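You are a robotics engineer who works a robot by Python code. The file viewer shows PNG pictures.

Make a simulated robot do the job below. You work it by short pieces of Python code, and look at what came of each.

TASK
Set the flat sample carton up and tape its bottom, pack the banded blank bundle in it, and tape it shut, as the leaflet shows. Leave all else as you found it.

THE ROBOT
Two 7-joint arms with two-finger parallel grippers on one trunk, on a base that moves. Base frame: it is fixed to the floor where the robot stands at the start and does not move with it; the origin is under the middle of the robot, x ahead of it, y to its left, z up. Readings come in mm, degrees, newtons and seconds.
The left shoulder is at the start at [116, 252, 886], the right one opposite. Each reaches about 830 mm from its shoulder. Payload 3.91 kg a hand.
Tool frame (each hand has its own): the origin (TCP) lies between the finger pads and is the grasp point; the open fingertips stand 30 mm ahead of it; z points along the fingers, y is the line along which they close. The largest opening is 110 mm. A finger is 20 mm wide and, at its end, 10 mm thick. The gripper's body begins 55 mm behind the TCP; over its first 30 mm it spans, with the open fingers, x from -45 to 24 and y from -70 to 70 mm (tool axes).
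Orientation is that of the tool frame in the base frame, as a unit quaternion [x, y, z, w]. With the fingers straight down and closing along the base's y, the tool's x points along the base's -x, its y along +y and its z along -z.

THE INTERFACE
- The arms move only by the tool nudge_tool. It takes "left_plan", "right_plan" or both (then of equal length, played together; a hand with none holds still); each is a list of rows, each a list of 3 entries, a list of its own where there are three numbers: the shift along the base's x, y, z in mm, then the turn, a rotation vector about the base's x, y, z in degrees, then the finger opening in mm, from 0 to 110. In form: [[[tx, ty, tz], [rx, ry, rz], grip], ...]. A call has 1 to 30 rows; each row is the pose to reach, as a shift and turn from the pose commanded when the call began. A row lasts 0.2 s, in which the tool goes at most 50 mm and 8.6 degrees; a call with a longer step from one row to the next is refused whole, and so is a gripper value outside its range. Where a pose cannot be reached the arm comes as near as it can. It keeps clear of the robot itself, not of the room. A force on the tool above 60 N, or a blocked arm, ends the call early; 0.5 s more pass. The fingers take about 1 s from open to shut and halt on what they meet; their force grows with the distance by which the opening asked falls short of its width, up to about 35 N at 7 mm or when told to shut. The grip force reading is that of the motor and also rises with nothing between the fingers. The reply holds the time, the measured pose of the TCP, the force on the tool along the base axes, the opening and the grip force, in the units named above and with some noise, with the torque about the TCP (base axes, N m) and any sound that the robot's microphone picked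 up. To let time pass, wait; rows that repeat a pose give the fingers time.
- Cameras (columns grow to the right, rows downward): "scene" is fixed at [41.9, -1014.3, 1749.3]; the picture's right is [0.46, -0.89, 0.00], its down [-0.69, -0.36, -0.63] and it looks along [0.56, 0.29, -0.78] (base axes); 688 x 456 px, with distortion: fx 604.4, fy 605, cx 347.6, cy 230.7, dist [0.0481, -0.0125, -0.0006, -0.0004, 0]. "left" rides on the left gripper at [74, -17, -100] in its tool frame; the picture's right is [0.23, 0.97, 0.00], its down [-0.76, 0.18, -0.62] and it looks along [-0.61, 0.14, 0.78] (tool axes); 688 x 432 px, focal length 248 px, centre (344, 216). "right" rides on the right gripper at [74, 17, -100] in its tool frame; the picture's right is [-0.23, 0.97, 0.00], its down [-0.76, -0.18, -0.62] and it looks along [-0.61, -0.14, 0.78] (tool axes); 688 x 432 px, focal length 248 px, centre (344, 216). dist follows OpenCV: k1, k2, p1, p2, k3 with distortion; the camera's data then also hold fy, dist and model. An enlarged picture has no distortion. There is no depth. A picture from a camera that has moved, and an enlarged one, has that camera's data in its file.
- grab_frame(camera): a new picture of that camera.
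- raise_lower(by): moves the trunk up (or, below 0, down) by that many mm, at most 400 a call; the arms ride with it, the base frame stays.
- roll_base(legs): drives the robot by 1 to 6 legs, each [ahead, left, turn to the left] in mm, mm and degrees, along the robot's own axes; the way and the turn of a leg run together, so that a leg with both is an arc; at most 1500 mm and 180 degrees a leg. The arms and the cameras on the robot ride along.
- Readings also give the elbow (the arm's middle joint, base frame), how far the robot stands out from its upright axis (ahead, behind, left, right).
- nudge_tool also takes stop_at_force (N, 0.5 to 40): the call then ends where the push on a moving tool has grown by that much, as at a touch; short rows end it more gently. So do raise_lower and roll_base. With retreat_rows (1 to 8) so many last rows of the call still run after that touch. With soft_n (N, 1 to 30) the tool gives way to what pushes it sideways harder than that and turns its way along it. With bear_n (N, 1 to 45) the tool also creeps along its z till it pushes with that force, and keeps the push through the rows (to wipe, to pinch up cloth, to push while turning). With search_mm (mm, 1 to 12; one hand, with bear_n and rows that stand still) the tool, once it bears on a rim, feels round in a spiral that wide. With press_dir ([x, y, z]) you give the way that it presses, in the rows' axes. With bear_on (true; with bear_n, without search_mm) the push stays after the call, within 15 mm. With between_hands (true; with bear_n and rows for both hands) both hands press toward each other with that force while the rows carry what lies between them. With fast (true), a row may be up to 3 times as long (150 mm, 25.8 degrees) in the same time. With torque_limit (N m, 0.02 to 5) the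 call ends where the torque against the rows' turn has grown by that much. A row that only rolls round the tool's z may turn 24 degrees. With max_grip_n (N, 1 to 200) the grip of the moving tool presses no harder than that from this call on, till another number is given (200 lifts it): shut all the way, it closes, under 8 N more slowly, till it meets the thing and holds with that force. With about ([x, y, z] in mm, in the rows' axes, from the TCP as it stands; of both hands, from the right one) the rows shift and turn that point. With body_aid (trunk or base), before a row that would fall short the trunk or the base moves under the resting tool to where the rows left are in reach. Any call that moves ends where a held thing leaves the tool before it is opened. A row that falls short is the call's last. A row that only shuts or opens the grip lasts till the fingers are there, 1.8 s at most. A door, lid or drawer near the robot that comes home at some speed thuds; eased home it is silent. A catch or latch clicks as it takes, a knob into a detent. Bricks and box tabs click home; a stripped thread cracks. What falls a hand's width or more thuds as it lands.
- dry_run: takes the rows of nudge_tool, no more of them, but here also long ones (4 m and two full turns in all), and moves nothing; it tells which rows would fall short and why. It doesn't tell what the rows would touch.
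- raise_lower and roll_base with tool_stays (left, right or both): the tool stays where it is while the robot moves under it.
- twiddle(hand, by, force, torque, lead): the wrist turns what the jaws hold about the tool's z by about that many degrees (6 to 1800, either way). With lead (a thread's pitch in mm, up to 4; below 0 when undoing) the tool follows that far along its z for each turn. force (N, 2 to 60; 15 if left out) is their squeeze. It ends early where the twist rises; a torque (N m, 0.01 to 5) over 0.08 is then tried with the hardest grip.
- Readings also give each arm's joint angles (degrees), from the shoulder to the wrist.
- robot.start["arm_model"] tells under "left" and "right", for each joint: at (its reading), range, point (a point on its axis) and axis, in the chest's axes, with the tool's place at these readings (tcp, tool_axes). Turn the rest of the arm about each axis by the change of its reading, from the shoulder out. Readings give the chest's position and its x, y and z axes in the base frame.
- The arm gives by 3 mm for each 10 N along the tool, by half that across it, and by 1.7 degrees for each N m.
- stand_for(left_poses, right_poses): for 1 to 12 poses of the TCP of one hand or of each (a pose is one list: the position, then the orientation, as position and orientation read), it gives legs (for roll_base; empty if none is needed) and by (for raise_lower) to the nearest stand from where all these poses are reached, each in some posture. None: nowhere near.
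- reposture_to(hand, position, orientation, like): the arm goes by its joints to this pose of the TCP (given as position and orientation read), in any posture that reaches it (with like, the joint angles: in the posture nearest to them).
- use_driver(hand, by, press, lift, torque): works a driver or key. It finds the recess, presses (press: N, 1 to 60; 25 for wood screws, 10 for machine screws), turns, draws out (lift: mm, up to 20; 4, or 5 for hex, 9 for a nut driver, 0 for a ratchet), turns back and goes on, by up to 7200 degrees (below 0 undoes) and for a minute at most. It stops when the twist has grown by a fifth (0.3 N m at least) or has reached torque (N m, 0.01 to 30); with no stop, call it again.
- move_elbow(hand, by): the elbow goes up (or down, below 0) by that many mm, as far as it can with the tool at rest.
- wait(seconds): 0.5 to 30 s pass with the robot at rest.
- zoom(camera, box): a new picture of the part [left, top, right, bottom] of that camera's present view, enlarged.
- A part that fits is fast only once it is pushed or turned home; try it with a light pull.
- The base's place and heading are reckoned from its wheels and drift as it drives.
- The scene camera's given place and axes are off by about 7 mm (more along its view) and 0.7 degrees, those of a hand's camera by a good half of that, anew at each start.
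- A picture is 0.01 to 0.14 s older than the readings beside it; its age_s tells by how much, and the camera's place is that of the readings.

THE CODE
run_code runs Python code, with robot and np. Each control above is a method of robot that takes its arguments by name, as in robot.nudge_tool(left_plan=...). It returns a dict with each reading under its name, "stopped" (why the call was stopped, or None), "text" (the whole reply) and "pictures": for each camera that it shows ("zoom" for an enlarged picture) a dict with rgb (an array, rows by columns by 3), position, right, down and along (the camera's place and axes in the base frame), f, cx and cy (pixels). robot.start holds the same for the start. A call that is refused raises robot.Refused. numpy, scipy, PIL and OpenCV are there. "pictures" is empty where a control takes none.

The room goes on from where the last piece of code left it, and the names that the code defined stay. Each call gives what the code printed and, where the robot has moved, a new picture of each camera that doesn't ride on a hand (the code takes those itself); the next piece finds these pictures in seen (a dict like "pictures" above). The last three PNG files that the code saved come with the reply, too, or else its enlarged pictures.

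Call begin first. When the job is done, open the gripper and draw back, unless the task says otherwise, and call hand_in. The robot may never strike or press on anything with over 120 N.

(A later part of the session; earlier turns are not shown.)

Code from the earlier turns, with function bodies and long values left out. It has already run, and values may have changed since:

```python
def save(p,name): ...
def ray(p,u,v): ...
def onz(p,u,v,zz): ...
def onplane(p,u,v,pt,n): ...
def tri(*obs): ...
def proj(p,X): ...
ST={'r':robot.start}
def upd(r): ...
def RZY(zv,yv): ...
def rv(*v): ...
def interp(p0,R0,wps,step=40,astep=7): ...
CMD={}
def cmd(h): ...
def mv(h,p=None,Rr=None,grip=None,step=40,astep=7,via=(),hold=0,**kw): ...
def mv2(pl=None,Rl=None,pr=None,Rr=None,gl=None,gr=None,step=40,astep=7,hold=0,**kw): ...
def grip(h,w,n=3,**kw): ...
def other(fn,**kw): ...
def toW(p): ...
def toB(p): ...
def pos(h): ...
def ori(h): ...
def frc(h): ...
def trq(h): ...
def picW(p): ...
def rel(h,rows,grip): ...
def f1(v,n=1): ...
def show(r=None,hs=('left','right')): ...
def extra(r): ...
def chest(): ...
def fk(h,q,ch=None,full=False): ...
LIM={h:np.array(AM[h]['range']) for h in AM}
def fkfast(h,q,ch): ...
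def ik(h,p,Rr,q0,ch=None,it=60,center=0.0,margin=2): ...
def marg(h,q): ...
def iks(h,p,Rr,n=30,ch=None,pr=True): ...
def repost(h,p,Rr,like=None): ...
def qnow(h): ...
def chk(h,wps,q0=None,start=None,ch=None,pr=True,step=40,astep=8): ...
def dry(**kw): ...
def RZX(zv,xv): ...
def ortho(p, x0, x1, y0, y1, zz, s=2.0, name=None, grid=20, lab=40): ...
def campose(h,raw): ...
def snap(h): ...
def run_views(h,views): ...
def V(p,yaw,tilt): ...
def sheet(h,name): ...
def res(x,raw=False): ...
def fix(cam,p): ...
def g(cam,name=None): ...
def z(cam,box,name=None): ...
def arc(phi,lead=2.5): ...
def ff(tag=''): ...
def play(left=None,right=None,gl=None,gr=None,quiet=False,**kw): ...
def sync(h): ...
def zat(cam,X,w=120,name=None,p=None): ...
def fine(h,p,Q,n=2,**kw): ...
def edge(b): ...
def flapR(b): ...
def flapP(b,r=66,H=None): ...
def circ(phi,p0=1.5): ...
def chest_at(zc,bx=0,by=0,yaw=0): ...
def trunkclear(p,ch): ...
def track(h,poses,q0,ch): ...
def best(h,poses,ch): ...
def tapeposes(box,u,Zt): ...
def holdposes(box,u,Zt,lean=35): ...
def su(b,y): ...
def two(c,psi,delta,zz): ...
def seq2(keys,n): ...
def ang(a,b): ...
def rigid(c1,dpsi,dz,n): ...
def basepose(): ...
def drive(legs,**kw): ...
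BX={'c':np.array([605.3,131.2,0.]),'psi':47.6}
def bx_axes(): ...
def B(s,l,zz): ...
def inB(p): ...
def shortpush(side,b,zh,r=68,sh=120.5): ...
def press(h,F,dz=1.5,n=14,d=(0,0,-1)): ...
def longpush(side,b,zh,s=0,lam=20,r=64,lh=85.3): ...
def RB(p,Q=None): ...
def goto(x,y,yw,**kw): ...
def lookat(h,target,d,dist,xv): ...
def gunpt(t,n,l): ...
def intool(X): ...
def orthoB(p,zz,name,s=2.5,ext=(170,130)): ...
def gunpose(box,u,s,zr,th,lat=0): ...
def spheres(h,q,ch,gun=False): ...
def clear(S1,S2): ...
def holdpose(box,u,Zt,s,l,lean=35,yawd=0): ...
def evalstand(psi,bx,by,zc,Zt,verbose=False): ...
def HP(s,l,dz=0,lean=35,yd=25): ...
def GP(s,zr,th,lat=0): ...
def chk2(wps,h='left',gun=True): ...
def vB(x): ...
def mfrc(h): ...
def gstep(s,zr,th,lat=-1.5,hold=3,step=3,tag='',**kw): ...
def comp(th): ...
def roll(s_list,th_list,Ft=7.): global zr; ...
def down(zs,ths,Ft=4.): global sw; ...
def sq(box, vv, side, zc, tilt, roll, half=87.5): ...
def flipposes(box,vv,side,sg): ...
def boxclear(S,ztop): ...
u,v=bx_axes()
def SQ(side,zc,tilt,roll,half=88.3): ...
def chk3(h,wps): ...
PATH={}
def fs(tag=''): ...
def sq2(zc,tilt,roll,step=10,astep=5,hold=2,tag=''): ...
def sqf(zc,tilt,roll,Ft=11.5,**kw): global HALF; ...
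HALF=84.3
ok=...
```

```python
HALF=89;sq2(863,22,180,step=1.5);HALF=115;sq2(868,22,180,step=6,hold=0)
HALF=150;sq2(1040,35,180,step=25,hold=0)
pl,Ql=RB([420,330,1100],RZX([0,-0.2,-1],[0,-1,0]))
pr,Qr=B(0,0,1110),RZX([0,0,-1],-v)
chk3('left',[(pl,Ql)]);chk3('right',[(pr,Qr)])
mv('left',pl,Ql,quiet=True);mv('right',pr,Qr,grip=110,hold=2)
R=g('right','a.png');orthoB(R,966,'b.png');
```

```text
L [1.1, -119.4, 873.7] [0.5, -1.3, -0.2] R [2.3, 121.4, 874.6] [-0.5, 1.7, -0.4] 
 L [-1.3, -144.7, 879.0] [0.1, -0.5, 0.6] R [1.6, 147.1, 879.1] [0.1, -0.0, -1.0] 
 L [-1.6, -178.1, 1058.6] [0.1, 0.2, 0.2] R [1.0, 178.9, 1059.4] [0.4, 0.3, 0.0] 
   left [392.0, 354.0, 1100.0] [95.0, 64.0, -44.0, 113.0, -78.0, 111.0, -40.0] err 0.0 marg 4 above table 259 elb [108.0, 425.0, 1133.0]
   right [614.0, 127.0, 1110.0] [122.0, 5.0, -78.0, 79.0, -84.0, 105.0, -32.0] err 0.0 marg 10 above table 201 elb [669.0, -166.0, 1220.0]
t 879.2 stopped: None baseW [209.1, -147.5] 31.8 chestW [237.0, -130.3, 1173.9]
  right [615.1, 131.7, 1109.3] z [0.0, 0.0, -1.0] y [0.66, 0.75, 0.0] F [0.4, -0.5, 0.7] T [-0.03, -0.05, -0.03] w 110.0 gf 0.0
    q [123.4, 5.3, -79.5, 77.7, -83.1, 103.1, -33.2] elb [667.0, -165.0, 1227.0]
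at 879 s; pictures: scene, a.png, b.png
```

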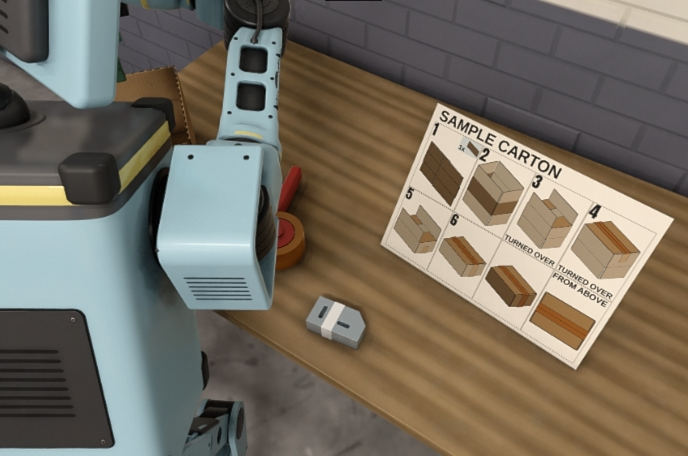

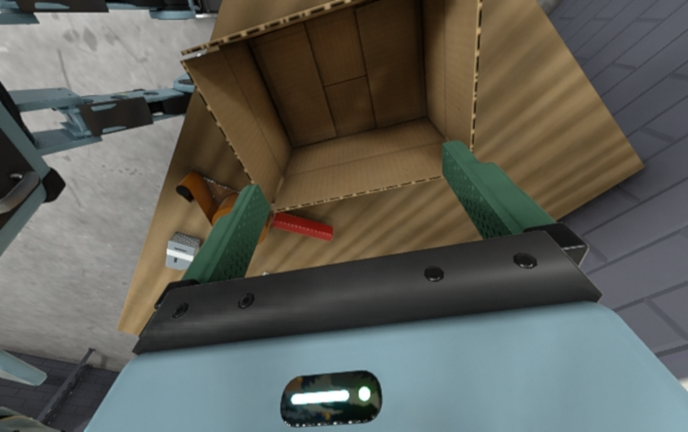

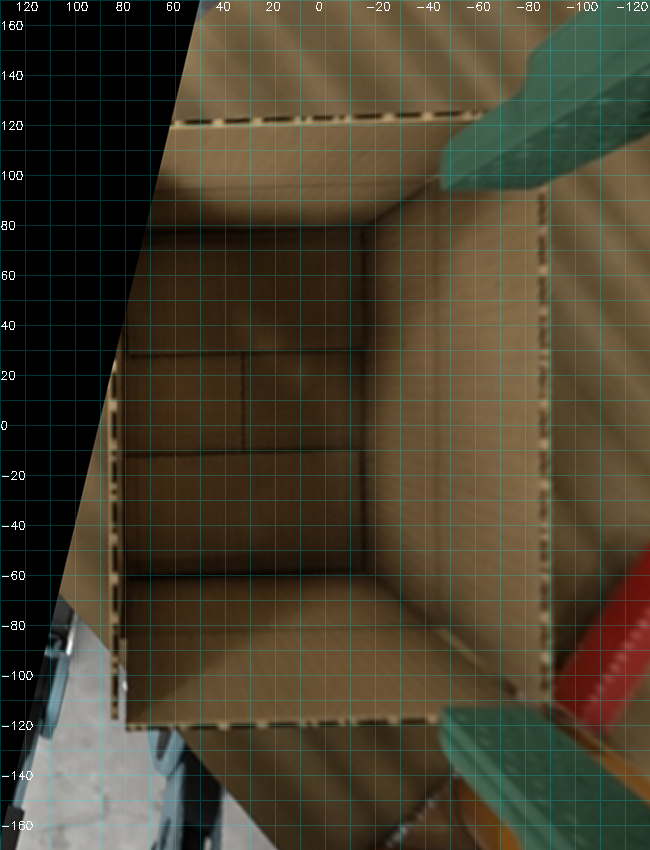

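```python
import inspect
print(basepose())
for h in ['left','right']:
    print(h,pos(h),qnow(h))
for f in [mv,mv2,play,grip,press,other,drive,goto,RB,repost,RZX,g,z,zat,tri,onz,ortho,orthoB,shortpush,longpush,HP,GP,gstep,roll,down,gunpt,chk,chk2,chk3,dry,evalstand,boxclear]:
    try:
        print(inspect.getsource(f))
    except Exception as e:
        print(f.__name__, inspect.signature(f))
p=g('scene','sc')
```

```text
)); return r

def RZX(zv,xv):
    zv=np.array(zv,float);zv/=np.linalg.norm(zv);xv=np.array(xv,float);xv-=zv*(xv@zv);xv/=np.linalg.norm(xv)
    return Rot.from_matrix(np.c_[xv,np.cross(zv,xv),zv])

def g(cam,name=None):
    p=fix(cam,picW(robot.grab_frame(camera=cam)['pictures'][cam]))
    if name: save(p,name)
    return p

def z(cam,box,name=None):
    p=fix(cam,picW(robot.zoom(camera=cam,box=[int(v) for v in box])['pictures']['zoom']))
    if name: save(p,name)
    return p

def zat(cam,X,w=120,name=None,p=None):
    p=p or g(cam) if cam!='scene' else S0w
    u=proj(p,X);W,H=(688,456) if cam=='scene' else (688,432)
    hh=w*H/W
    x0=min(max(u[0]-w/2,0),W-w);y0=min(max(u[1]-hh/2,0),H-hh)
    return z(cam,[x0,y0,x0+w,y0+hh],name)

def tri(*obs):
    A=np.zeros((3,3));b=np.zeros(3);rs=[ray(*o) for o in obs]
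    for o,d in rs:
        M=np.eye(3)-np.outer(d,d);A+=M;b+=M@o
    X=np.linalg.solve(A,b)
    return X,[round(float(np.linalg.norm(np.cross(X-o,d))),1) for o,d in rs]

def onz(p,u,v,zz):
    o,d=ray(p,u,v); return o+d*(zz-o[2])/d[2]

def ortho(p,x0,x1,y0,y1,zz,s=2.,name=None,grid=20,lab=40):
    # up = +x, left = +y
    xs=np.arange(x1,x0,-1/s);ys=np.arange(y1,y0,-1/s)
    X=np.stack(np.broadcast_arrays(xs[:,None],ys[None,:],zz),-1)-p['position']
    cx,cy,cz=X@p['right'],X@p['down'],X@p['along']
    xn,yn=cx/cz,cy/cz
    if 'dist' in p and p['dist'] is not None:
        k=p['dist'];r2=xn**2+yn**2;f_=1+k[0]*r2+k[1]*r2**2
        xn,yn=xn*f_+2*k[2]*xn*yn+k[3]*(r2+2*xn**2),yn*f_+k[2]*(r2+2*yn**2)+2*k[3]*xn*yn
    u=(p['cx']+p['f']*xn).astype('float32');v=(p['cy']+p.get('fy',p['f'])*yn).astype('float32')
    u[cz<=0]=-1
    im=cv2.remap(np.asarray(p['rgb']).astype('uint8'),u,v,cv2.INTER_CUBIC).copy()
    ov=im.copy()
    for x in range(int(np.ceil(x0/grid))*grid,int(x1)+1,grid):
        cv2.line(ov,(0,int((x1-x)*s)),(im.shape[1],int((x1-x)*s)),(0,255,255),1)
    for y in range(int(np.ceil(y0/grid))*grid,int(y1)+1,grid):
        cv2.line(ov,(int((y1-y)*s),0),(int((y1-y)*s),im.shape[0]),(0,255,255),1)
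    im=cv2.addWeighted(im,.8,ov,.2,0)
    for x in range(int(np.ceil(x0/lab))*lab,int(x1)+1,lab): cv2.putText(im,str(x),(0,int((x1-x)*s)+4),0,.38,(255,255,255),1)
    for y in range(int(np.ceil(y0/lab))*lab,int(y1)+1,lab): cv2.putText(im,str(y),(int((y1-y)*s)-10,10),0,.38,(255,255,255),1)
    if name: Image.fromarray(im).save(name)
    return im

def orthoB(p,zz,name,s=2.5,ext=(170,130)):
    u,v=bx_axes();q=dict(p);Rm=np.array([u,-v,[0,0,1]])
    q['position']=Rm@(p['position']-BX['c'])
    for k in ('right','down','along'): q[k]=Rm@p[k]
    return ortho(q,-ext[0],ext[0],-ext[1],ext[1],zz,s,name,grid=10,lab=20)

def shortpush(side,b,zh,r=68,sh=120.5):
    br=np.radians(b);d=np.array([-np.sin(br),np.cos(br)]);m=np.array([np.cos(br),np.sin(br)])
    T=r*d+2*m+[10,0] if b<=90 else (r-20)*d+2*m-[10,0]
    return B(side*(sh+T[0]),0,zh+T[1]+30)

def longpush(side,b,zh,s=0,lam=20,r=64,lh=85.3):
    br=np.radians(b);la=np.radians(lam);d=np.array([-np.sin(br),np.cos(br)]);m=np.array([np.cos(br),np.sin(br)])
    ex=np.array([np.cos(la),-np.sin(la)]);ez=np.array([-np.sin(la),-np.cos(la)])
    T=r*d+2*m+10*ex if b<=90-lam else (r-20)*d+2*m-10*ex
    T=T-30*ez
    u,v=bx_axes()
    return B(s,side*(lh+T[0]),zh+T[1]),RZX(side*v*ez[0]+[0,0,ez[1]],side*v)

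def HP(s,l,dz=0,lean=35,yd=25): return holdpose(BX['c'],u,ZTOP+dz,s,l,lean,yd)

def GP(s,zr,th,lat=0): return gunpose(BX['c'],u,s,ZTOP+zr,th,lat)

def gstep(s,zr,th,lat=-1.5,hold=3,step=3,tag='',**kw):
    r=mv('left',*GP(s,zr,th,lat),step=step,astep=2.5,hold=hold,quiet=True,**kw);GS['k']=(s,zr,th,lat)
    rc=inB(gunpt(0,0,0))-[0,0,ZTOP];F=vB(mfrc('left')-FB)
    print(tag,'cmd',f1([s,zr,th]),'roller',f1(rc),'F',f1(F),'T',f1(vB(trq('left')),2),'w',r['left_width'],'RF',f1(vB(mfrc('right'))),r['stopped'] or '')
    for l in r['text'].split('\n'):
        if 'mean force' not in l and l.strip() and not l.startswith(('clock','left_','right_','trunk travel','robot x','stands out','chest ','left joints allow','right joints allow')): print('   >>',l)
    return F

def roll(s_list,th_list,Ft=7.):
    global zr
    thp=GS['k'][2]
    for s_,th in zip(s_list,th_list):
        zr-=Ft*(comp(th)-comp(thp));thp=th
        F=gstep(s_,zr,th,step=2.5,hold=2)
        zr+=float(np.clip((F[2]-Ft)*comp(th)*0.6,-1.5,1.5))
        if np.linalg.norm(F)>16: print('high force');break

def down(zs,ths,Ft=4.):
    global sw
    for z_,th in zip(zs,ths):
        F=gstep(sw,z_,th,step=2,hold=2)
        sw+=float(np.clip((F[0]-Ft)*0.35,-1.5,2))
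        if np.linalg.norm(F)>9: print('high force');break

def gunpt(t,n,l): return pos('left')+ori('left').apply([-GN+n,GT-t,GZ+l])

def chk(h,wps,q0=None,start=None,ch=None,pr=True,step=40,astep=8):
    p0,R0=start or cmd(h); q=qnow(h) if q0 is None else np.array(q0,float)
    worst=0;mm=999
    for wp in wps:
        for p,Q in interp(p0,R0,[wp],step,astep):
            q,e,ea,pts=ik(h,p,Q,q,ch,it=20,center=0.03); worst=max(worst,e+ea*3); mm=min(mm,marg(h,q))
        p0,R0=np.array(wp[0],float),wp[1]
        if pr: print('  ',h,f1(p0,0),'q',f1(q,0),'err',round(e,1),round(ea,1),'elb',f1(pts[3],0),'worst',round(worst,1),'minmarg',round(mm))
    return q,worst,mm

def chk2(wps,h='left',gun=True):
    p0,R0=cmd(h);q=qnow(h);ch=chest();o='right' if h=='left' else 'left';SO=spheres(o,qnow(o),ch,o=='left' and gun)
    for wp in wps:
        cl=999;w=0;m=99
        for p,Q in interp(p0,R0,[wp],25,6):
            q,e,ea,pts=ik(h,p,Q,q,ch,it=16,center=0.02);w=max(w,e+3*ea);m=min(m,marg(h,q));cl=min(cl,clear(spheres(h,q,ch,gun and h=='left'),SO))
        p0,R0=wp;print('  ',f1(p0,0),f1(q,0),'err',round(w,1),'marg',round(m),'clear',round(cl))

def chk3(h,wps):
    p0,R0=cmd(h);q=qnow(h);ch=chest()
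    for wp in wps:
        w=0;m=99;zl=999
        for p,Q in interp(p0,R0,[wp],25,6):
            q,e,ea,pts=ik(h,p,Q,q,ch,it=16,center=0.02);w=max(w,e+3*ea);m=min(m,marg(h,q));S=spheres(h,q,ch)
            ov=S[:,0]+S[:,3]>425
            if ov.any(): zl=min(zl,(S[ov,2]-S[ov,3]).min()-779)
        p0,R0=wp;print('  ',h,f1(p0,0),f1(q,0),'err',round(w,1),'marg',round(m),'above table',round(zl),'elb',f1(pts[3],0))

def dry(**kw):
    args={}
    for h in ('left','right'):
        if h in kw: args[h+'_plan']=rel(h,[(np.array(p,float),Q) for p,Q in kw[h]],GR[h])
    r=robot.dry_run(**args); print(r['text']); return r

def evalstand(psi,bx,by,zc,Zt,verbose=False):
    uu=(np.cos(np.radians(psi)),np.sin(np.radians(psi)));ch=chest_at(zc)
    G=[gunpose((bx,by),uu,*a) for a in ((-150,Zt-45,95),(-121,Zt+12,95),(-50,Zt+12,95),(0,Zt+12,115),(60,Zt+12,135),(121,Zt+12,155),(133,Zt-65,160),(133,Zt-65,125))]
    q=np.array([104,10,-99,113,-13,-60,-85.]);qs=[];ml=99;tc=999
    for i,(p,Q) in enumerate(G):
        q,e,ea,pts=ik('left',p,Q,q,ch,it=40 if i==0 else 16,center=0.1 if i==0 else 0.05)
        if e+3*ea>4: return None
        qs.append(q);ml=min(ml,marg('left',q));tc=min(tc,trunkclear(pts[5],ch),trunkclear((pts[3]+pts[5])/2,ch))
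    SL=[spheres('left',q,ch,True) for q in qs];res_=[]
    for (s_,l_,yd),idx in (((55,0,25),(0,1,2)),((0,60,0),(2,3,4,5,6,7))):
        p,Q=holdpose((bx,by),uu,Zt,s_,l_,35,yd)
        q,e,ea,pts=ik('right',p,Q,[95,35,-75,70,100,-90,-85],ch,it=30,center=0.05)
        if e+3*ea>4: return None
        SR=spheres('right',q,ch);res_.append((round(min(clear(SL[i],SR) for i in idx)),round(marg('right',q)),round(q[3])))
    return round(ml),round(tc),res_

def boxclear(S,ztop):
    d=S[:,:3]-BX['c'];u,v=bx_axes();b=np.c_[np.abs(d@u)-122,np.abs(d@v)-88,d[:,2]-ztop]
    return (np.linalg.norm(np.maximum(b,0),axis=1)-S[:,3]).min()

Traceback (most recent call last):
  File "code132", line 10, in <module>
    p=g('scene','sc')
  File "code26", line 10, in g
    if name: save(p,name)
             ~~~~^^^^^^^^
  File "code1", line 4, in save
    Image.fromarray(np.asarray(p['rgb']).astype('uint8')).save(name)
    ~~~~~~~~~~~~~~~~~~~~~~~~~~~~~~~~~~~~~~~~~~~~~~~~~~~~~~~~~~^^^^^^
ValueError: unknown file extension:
at 879 s; pictures: none, as the robot has not moved
```

```python
print(basepose())
for h in ['left','right']:
    print(h,pos(h),qnow(h))
p=g('scene','sc.png')
```

```text
(array([ 209.1, -147.5,    0. ]), 31.799999999999997)
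left [ 395.1  351.8 1098.9] [ 94.   63.  -43.  112.8 -78.7 112.  -39.3]
right [ 615.1  131.7 1109.3] [123.4   5.3 -79.5  77.7 -83.1 103.1 -33.2]
at 879 s; pictures: sc.png
```

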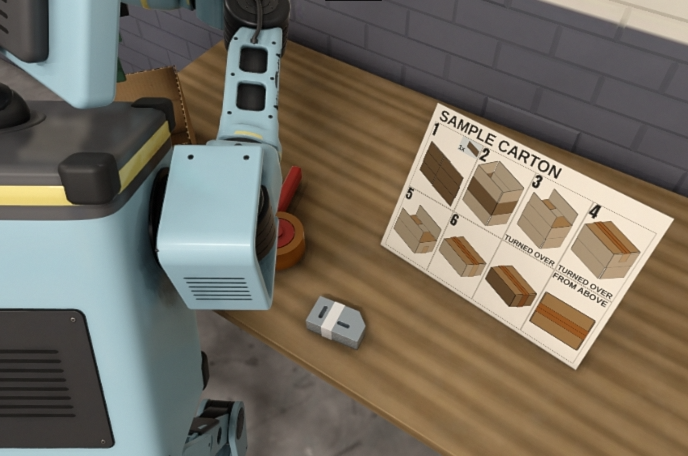

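```python
a=z('scene',[280,280,395,356],'a.png')
b=z('scene',[380,95,680,294],'b.png')
c=z('scene',[380,190,660,376],'c.png')
```

```text
at 879 s; pictures: a.png, b.png, c.png
```

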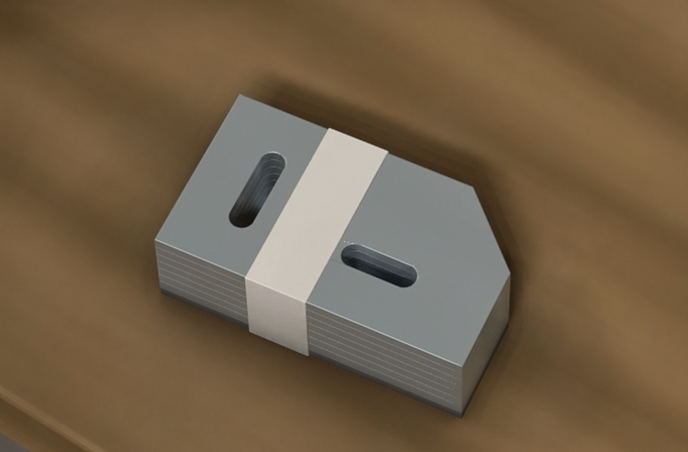

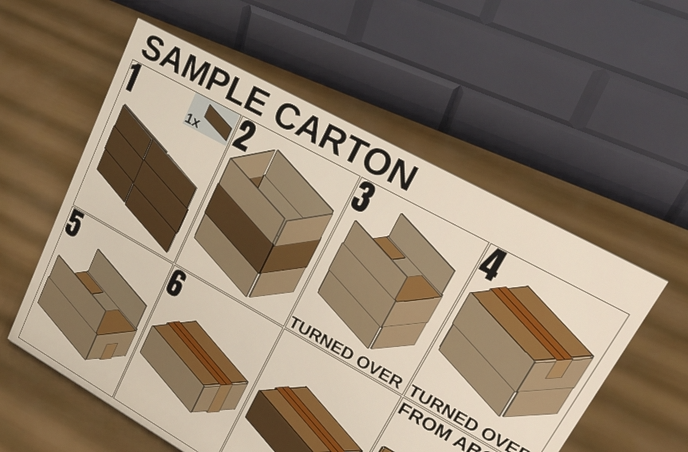

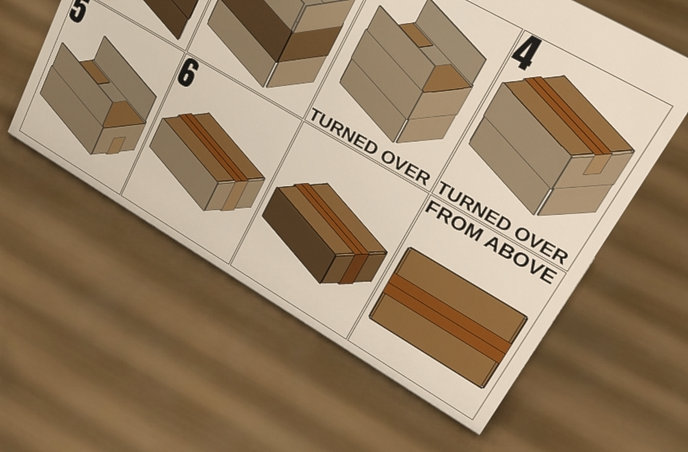

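```python
tops=[(240,95),(155,241),(462,366),(510,274),(473,187)]
bots=[(161,292),(462,417)]
for q_ in bots: print('bot',onz(a,*q_,779))
for zz in (805,809,812,815):
    print(zz,[f1(onz(a,*q_,zz)[:2],0) for q_ in tops], 'band',[f1(onz(a,*q_,zz)[:2],0) for q_ in [(328,128),(388,152),(307,302),(247,277)]])
print(BX, chest())
```

```text
bot [ 477.7 -352.2  779. ]
bot [ 492.  -452.1  779. ]
805 [[536.0, -342.0], [479.0, -350.0], [494.0, -450.0], [528.0, -446.0], [548.0, -420.0]] band [[541.0, -372.0], [544.0, -392.0], [487.0, -400.0], [484.0, -381.0]]
809 [[534.0, -344.0], [478.0, -352.0], [492.0, -451.0], [526.0, -447.0], [546.0, -422.0]] band [[539.0, -373.0], [542.0, -393.0], [485.0, -402.0], [483.0, -382.0]]
812 [[533.0, -345.0], [476.0, -353.0], [491.0, -452.0], [525.0, -448.0], [544.0, -423.0]] band [[537.0, -374.0], [540.0, -394.0], [484.0, -403.0], [481.0, -383.0]]
815 [[531.0, -346.0], [475.0, -354.0], [490.0, -453.0], [523.0, -449.0], [542.0, -424.0]] band [[536.0, -375.0], [539.0, -395.0], [483.0, -404.0], [480.0, -384.0]]
{'c': array([613.7, 127. ,   0. ]), 'psi': 48.85} (array([ 237. , -130.3, 1173.9]), array([[ 0.8, -0.5,  0.3],
       [ 0.5,  0.9,  0.2],
       [-0.4, -0. ,  0.9]]))
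at 879 s; pictures: none, as the robot has not moved
```

```python
u,v=bx_axes();print(u,v,LIM['right'])
def dirv(a): return np.array([np.cos(np.radians(a)),np.sin(np.radians(a)),0])
for ang in (98,-82):
    print('pick',ang); iks('right',[512,-395,817],RZX([0,0,-1],dirv(ang)),n=14,ch=chest_at(1174,150,-150,0))
for ang in (48.85,-131.15):
    print('place',ang); iks('right',[614,127,824],RZX([0,0,-1],dirv(ang)),n=14,ch=chest_at(1174,142,195,0))
```

```text
[0.7 0.8 0. ] [ 0.8 -0.7  0. ] [[ -66.  170.]
 [ -23.  147.]
 [-147.  147.]
 [   2.  144.]
 [-164.  164.]
 [-115.  115.]
 [-172.  172.]]
pick 98
    [75.0, 57.0, -75.0, 126.0, -118.0, 87.0, -31.0] elb [366.0, -665.0, 1039.0] m 18
    [69.0, 56.0, -68.0, 126.0, 60.0, -90.0, 147.0] elb [357.0, -662.0, 1022.0] m 18
    [-49.0, 136.0, 37.0, 126.0, -107.0, 50.0, -15.0] elb [454.0, -618.0, 1212.0] m 11
    [-53.0, 133.0, 43.0, 126.0, 72.0, -55.0, 163.0] elb [444.0, -632.0, 1192.0] m 9
pick -82
    [75.0, 57.0, -75.0, 126.0, -118.0, 86.0, 149.0] elb [367.0, -665.0, 1040.0] m 18
    [88.0, 58.0, -90.0, 126.0, 65.0, -80.0, -28.0] elb [384.0, -668.0, 1074.0] m 18
    [-49.0, 136.0, 38.0, 126.0, 73.0, -50.0, -16.0] elb [453.0, -620.0, 1210.0] m 11
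place 48.85
    [102.0, 22.0, -99.0, 94.0, -103.0, 77.0, 26.0] elb [506.0, -153.0, 1088.0] m 38
    [104.0, 21.0, -101.0, 94.0, 78.0, -76.0, -154.0] elb [509.0, -151.0, 1097.0] m 18
place -131.15
    [100.0, 22.0, -96.0, 94.0, 75.0, -79.0, 25.0] elb [503.0, -154.0, 1078.0] m 36
    [107.0, 21.0, -105.0, 94.0, -100.0, 73.0, -153.0] elb [512.0, -148.0, 1110.0] m 19
at 879 s; pictures: none, as the robot has not moved
```

```python
goto(150,-150,0)
print(basepose())
Qb=RZX([0,0,-1],dirv(98))
chk3('right',[([512,-395,1050],Qb),([512,-395,940],Qb),([512,-395,817],Qb)])
```

```text
t 881.8 stopped: None baseW [144.5, -157.2] -0.6 chestW [183.5, -154.6, 1174.3]
  left [573.5, 169.9, 1099.0] z [-0.01, -0.19, -0.98] y [-1.0, 0.01, 0.01] F [-0.5, 0.2, -0.4] T [-0.01, -0.01, -0.02] w 69.7 gf 0.0
    q [94.0, 63.0, -43.0, 112.8, -78.7, 112.0, -39.3] elb [376.0, 384.0, 1131.0]
  right [641.5, -134.2, 1109.3] z [0.01, 0.0, -1.0] y [0.96, 0.28, 0.01] F [0.0, 0.0, -0.2] T [0.05, -0.02, 0.01] w 110.0 gf 0.1
    q [123.4, 5.4, -79.5, 77.7, -83.1, 103.0, -33.2] elb [528.0, -414.0, 1226.0]
(array([ 144.5, -157.2,    0. ]), -0.6000000000000005)
   right [512.0, -395.0, 1050.0] [126.0, 58.0, -89.0, 131.0, -78.0, 95.0, -26.0] err 0.0 marg 13 above table 240 elb [391.0, -677.0, 1209.0]
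   right [512.0, -395.0, 940.0] [113.0, 59.0, -97.0, 132.0, -95.0, 85.0, -25.0] err 0.0 marg 12 above table 130 elb [394.0, -678.0, 1161.0]
   right [512.0, -395.0, 817.0] [98.0, 55.0, -103.0, 125.0, -113.0, 74.0, -25.0] err 0.0 marg 13 above table 7 elb [400.0, -666.0, 1103.0]
at 882 s; pictures: scene
```

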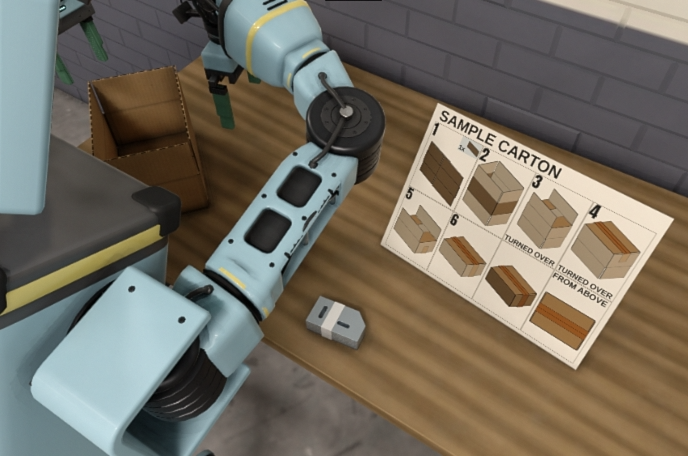

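```python
mv('right',[512,-395,930],Qb,via=[([512,-395,1050],Qb)],grip=90,step=35,hold=2)
pr=g('right','a.png')
ortho(pr,440,600,-490,-300,809,4,'b.png',grid=10,lab=20)
s=zat('scene',[512,-395,960],220,'c.png')
```

```text
!! off right 11.7 0.4
t 884.8 stopped: None baseW [144.5, -157.3] -0.6 chestW [183.4, -154.9, 1174.4]
  right [520.5, -387.6, 926.9] z [0.01, 0.0, -1.0] y [0.99, 0.14, 0.01] F [0.5, -0.2, -0.2] T [-0.03, 0.02, 0.0] w 89.7 gf 0.0
    q [105.0, 56.7, -90.0, 130.2, -98.7, 87.4, -25.2] elb [399.0, -671.0, 1133.0]
at 885 s; pictures: scene, a.png, b.png, c.png
```

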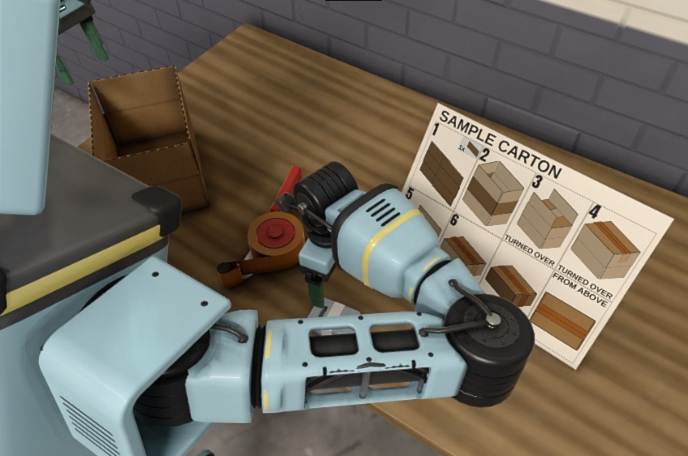

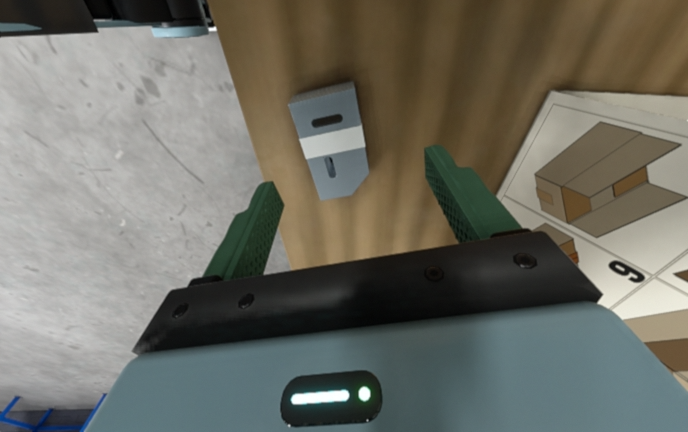

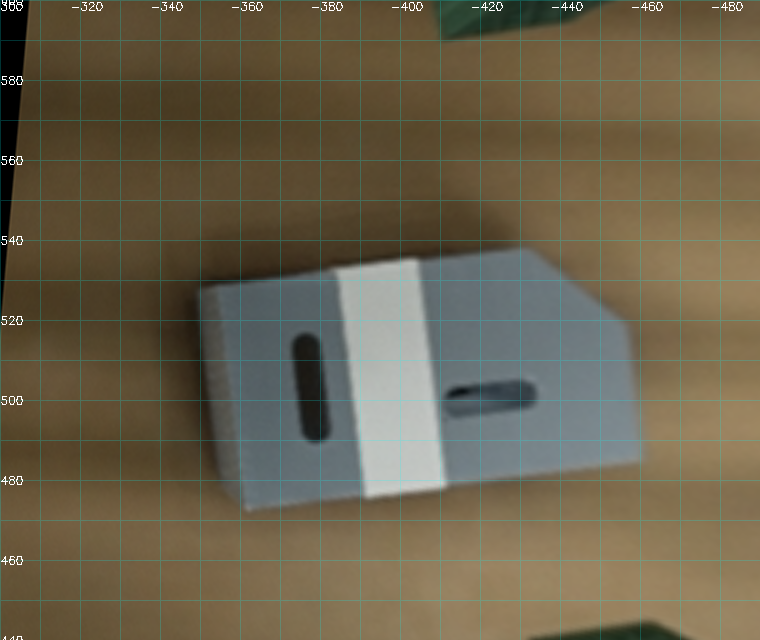

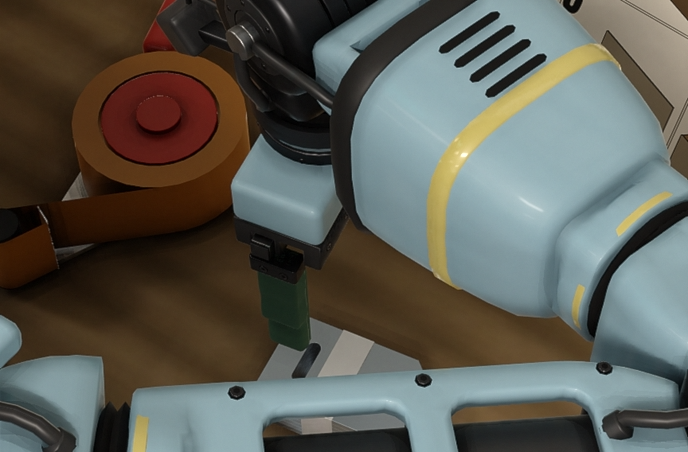

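```python
CMD.clear()
Qb=RZX([0,0,-1],dirv(96.8))
mv('right',[506.3,-402.5,870],Qb,grip=80,step=25,hold=2)
pr=g('right','a.png')
ortho(pr,440,600,-490,-300,809,4,'b.png',grid=10,lab=20)
```

```text
t 885.9 stopped: None baseW [144.5, -157.3] -0.6 chestW [183.5, -154.9, 1174.4]
  right [506.7, -404.1, 870.8] z [-0.0, -0.0, -1.0] y [0.99, 0.11, -0.0] F [0.2, -0.1, 0.5] T [-0.01, -0.02, -0.02] w 79.8 gf 0.0
    q [98.1, 59.4, -93.6, 130.0, -107.2, 82.4, -25.3] elb [382.0, -679.0, 1113.0]
at 886 s; pictures: scene, a.png, b.png
```

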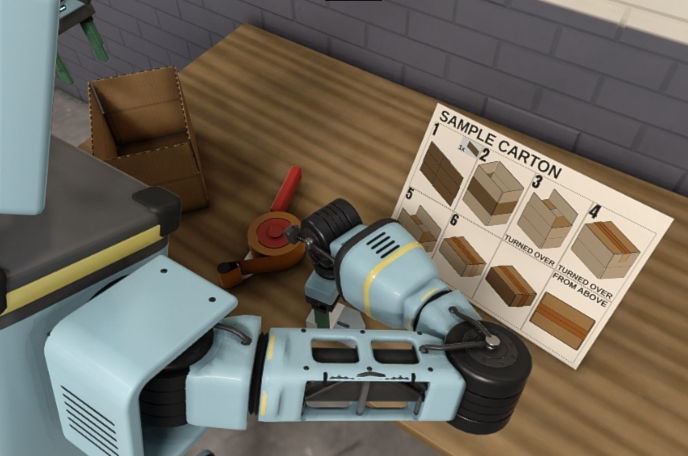

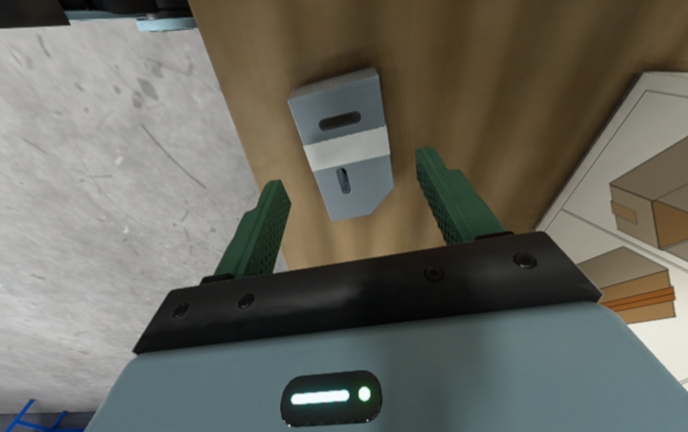

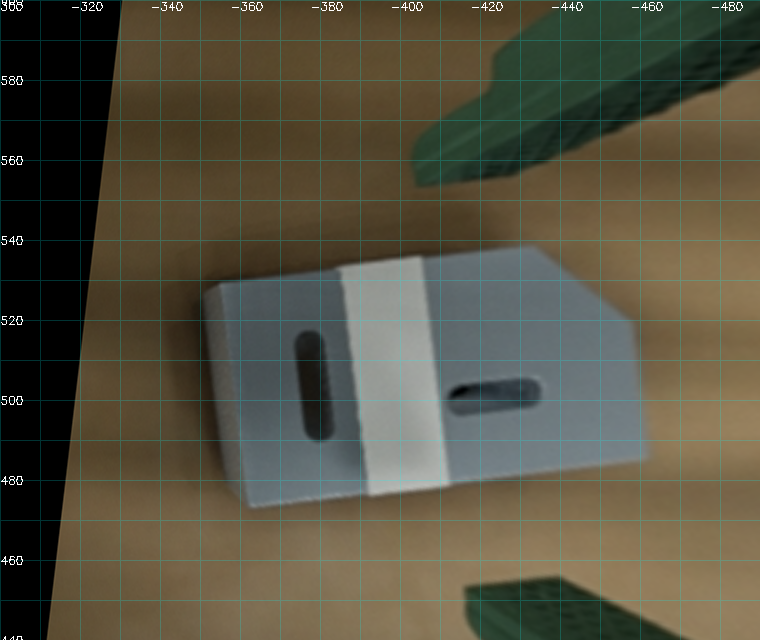

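```python
mv('right',[506.8,-403,814],Qb,step=10,hold=1,stop_at_force=8)
grip('right',0,4,max_grip_n=200)
PB0=(pos('right').copy(),ori('right'))
mv('right',cmd('right')[0]+[0,0,25],step=5,hold=3)
print(mfrc('right'),trq('right'))
pr=g('right','a.png')
```

```text
t 888.5 stopped: None baseW [144.5, -157.3] -0.6 chestW [183.6, -154.9, 1174.4]
  right [506.3, -403.1, 817.0] z [-0.0, -0.0, -1.0] y [0.99, 0.12, -0.0] F [0.3, -0.4, -0.3] T [-0.0, 0.01, 0.02] w 79.8 gf 0.0
    q [91.9, 57.6, -96.3, 125.4, -114.3, 77.4, -26.1] elb [383.0, -676.0, 1088.0]
t 890.0 stopped: None baseW [144.5, -157.3] -0.6 chestW [183.5, -154.9, 1174.4]
  right [506.5, -403.3, 817.1] z [-0.0, -0.0, -1.0] y [0.99, 0.12, -0.0] F [-0.6, -1.0, 0.5] T [-0.06, 0.14, 0.03] w 55.9 gf 34.5
    q [91.9, 57.6, -96.3, 125.4, -114.4, 77.3, -26.2] elb [383.0, -676.0, 1088.0]
t 891.6 stopped: None baseW [144.5, -157.3] -0.6 chestW [184.5, -155.9, 1174.7]
  right [506.9, -404.6, 843.3] z [-0.0, -0.0, -1.0] y [0.99, 0.12, -0.0] F [0.8, -1.0, -11.4] T [0.03, -0.01, -0.01] w 55.9 gf 35.0
    q [94.2, 58.6, -94.2, 127.8, -111.1, 80.2, -26.0] elb [381.0, -678.0, 1099.0]
[ -0.   -0.6 -11.7] [ 0. -0. -0.]
at 892 s; pictures: scene, a.png
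```

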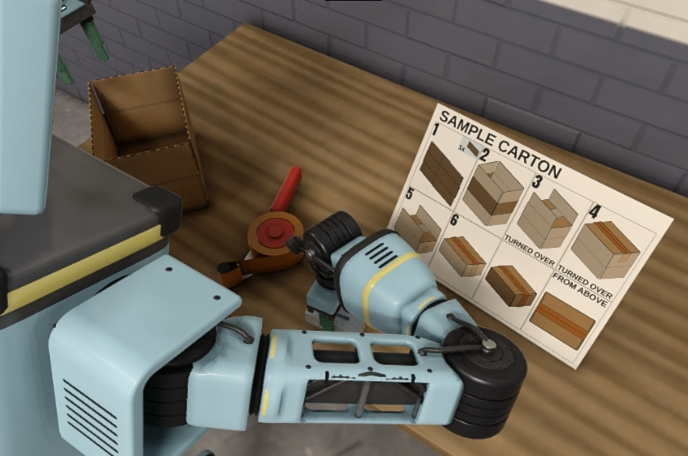

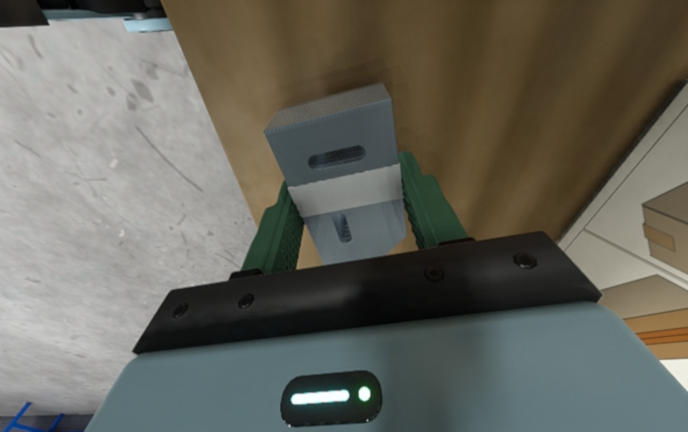

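```python
mv('right',[540,-390,1040],Qb,via=[([507,-404,900],Qb)],step=20,hold=1)
goto(142,195,0)
print(basepose())
pl=g('left','a.png');pr=g('right','b.png')
```

```text
t 894.4 stopped: None baseW [144.5, -157.3] -0.6 chestW [182.7, -154.0, 1175.4]
  right [540.7, -391.6, 1042.4] z [-0.01, -0.0, -1.0] y [0.99, 0.12, -0.01] F [0.2, 0.7, -11.6] T [0.01, -0.03, -0.03] w 55.9 gf 35.0
    q [115.1, 55.0, -79.3, 125.1, -82.2, 99.4, -26.6] elb [411.0, -664.0, 1176.0]
t 897.9 stopped: None baseW [142.6, 198.9] -0.9 chestW [185.1, 199.0, 1175.7]
  left [576.9, 523.6, 1097.7] z [-0.01, -0.19, -0.98] y [-1.0, 0.02, 0.01] F [-0.4, 0.4, -0.5] T [0.03, 0.02, 0.03] w 69.7 gf 0.1
    q [93.5, 63.1, -43.2, 112.8, -78.9, 111.7, -39.5] elb [379.0, 736.0, 1128.0]
  right [540.7, -39.6, 1041.6] z [-0.0, -0.0, -1.0] y [0.99, 0.11, -0.0] F [-0.6, 0.5, -12.2] T [0.03, 0.04, 0.05] w 55.9 gf 35.0
    q [115.0, 55.0, -79.3, 125.2, -82.3, 99.3, -26.5] elb [407.0, -311.0, 1176.0]
(array([142.6, 198.9,   0. ]), -0.9000000000000004)
at 898 s; pictures: scene, a.png, b.png
```

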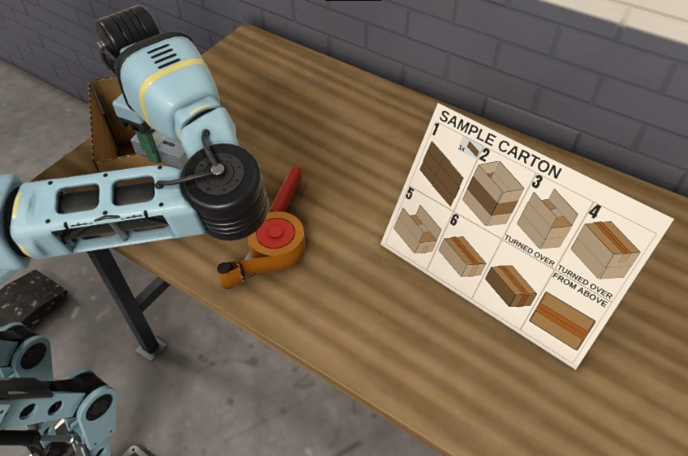

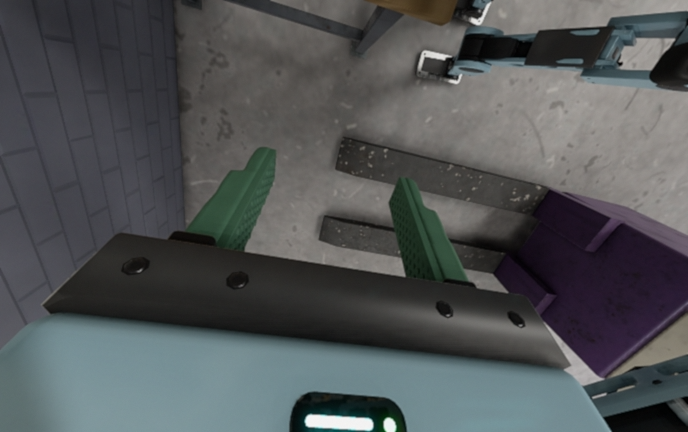

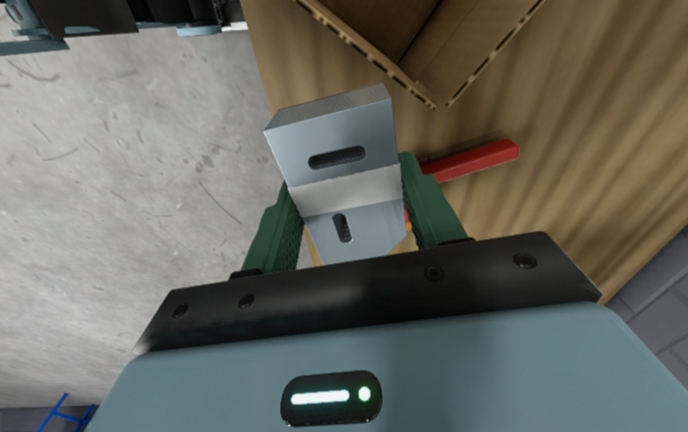

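```python
Qp=RZX([0,0,-1],u)
chk3('right',[(B(-10,0,1060),Qp),(B(-10,0,824),Qp)])
mv('right',B(-10,0,1070),Qp,step=20,astep=5,hold=2)
pr=g('right','a.png')
orthoB(pr,964,'b.png')
s=zat('scene',B(0,0,1000),220,'c.png')
```

```text
right [607.0, 119.0, 1060.0] [124.0, 25.0, -89.0, 102.0, -79.0, 93.0, 27.0] err 0.0 marg 17 above table 232 elb [506.0, -171.0, 1227.0]
   right [607.0, 119.0, 824.0] [104.0, 22.0, -104.0, 97.0, -101.0, 73.0, 28.0] err 0.0 marg 24 above table 14 elb [510.0, -158.0, 1107.0]
t 900.9 stopped: None baseW [142.6, 198.7] -0.9 chestW [185.2, 198.1, 1172.9]
  right [608.9, 116.6, 1070.5] z [-0.01, 0.0, -1.0] y [0.75, -0.66, -0.01] F [0.0, -0.1, -13.2] T [0.01, -0.03, -0.02] w 55.9 gf 34.8
    q [120.6, 24.6, -82.0, 100.7, -81.6, 99.4, 27.3] elb [509.0, -174.0, 1207.0]
at 901 s; pictures: scene, a.png, b.png, c.png
```

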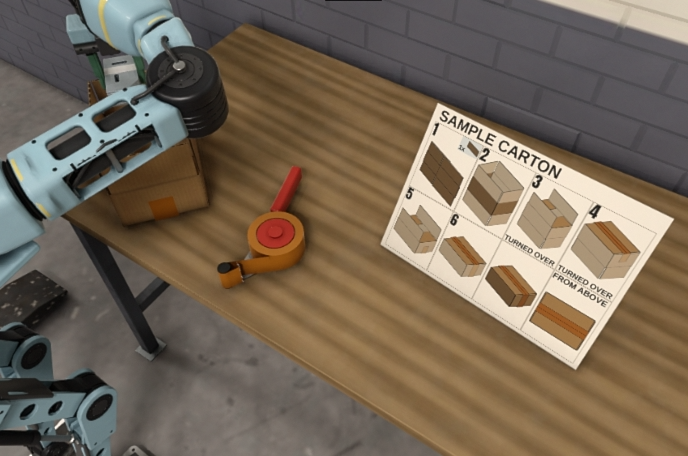

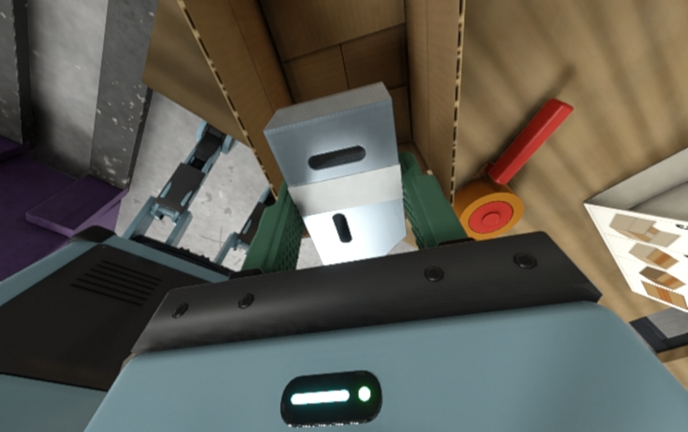

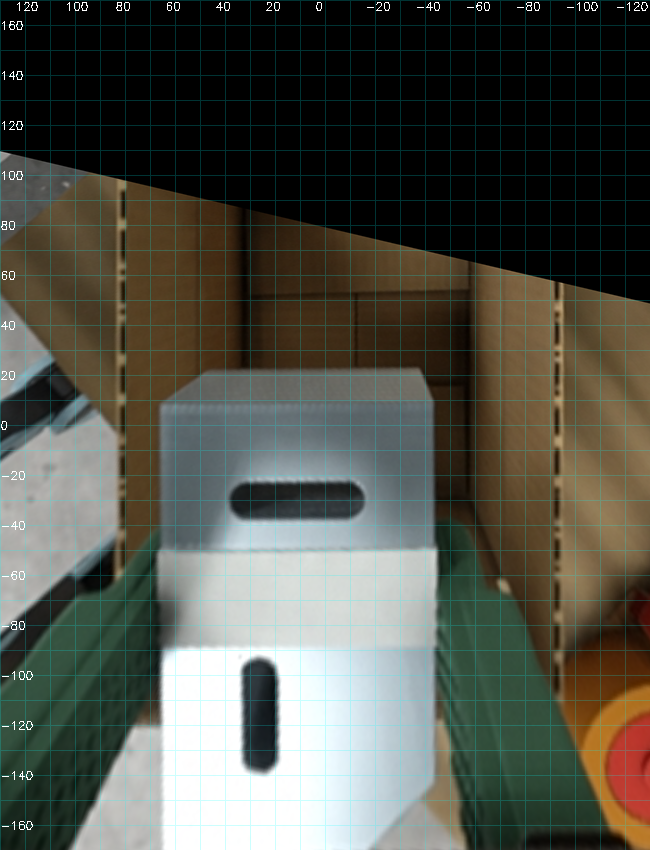

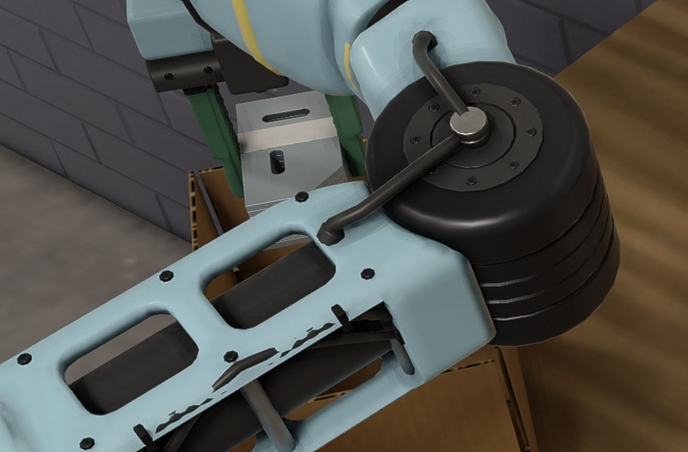

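```python
Qs=RZX([0,0,-1],u)
o=iks('left',[680,500,1080],Qs,n=14)
o2=iks('left',B(230,0,1060),Qs,n=10)
o3=iks('left',B(60,0,890),Qs,n=10)
```

```text
[131.0, 51.0, -96.0, 93.0, -79.0, 96.0, 92.0] elb [436.0, 685.0, 1230.0] m 19
    [127.0, 51.0, -91.0, 93.0, 99.0, -99.0, -88.0] elb [439.0, 685.0, 1218.0] m 16
    [-31.0, 134.0, 56.0, 93.0, 113.0, -83.0, -93.0] elb [423.0, 670.0, 1295.0] m 13
    [-27.0, 136.0, 50.0, 93.0, -63.0, 80.0, 86.0] elb [420.0, 662.0, 1311.0] m 11
    [161.0, -21.0, 144.0, 92.0, 42.0, 65.0, 12.0] elb [439.0, 343.0, 1381.0] m 2
    [105.0, 7.0, -93.0, 79.0, 82.0, -84.0, -58.0] elb [538.0, 457.0, 1114.0] m 30
    [110.0, 7.0, -100.0, 79.0, -92.0, 79.0, 123.0] elb [541.0, 454.0, 1137.0] m 30
at 901 s; pictures: none, as the robot has not moved
```

```python
repost('left',[680,500,1090],Qs,[127,51,-91,93,99,-99,-88])
chk2([(B(240,0,1060),Qs)],'left',gun=False)
```

```text
t 907.3 stopped: None baseW [142.6, 198.7] -0.9 chestW [182.8, 199.0, 1180.8]
  left [680.6, 498.5, 1089.3] z [0.0, -0.0, -1.0] y [0.75, -0.66, 0.0] F [-0.7, 0.0, -0.4] T [-0.01, -0.03, 0.0] w 69.7 gf 0.1
    q [126.9, 50.4, -91.7, 91.7, 99.1, -98.5, -88.1] elb [438.0, 684.0, 1227.0]
   [772.0, 308.0, 1060.0] [122.0, 15.0, -93.0, 58.0, 98.0, -94.0, -87.0] err 0.0 marg 17 clear 96
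at 907 s; pictures: scene
```

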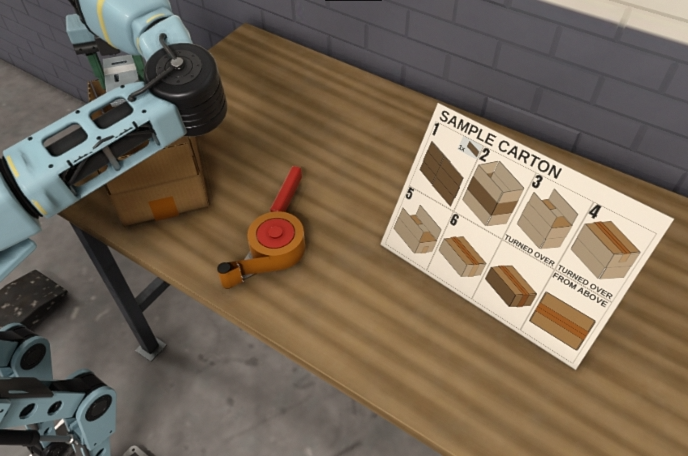

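```python
Qv=RZX([0,0,-1]-0.25*u,u)
mv('left',B(230,0,1060),Qv,grip=110,step=30,hold=2)
pl=g('left','a.png')
orthoB(pl,964,'b.png')
```

```text
t 909.9 stopped: None baseW [142.5, 198.7] -0.9 chestW [182.9, 199.3, 1179.3]
  left [765.2, 301.4, 1061.0] z [-0.16, -0.19, -0.97] y [0.75, -0.66, 0.0] F [0.1, -0.1, -0.4] T [0.02, -0.01, 0.01] w 110.0 gf 0.1
    q [120.1, 14.2, -89.2, 50.2, 107.8, -96.9, -92.4] elb [533.0, 496.0, 1210.0]
at 910 s; pictures: scene, a.png, b.png
```

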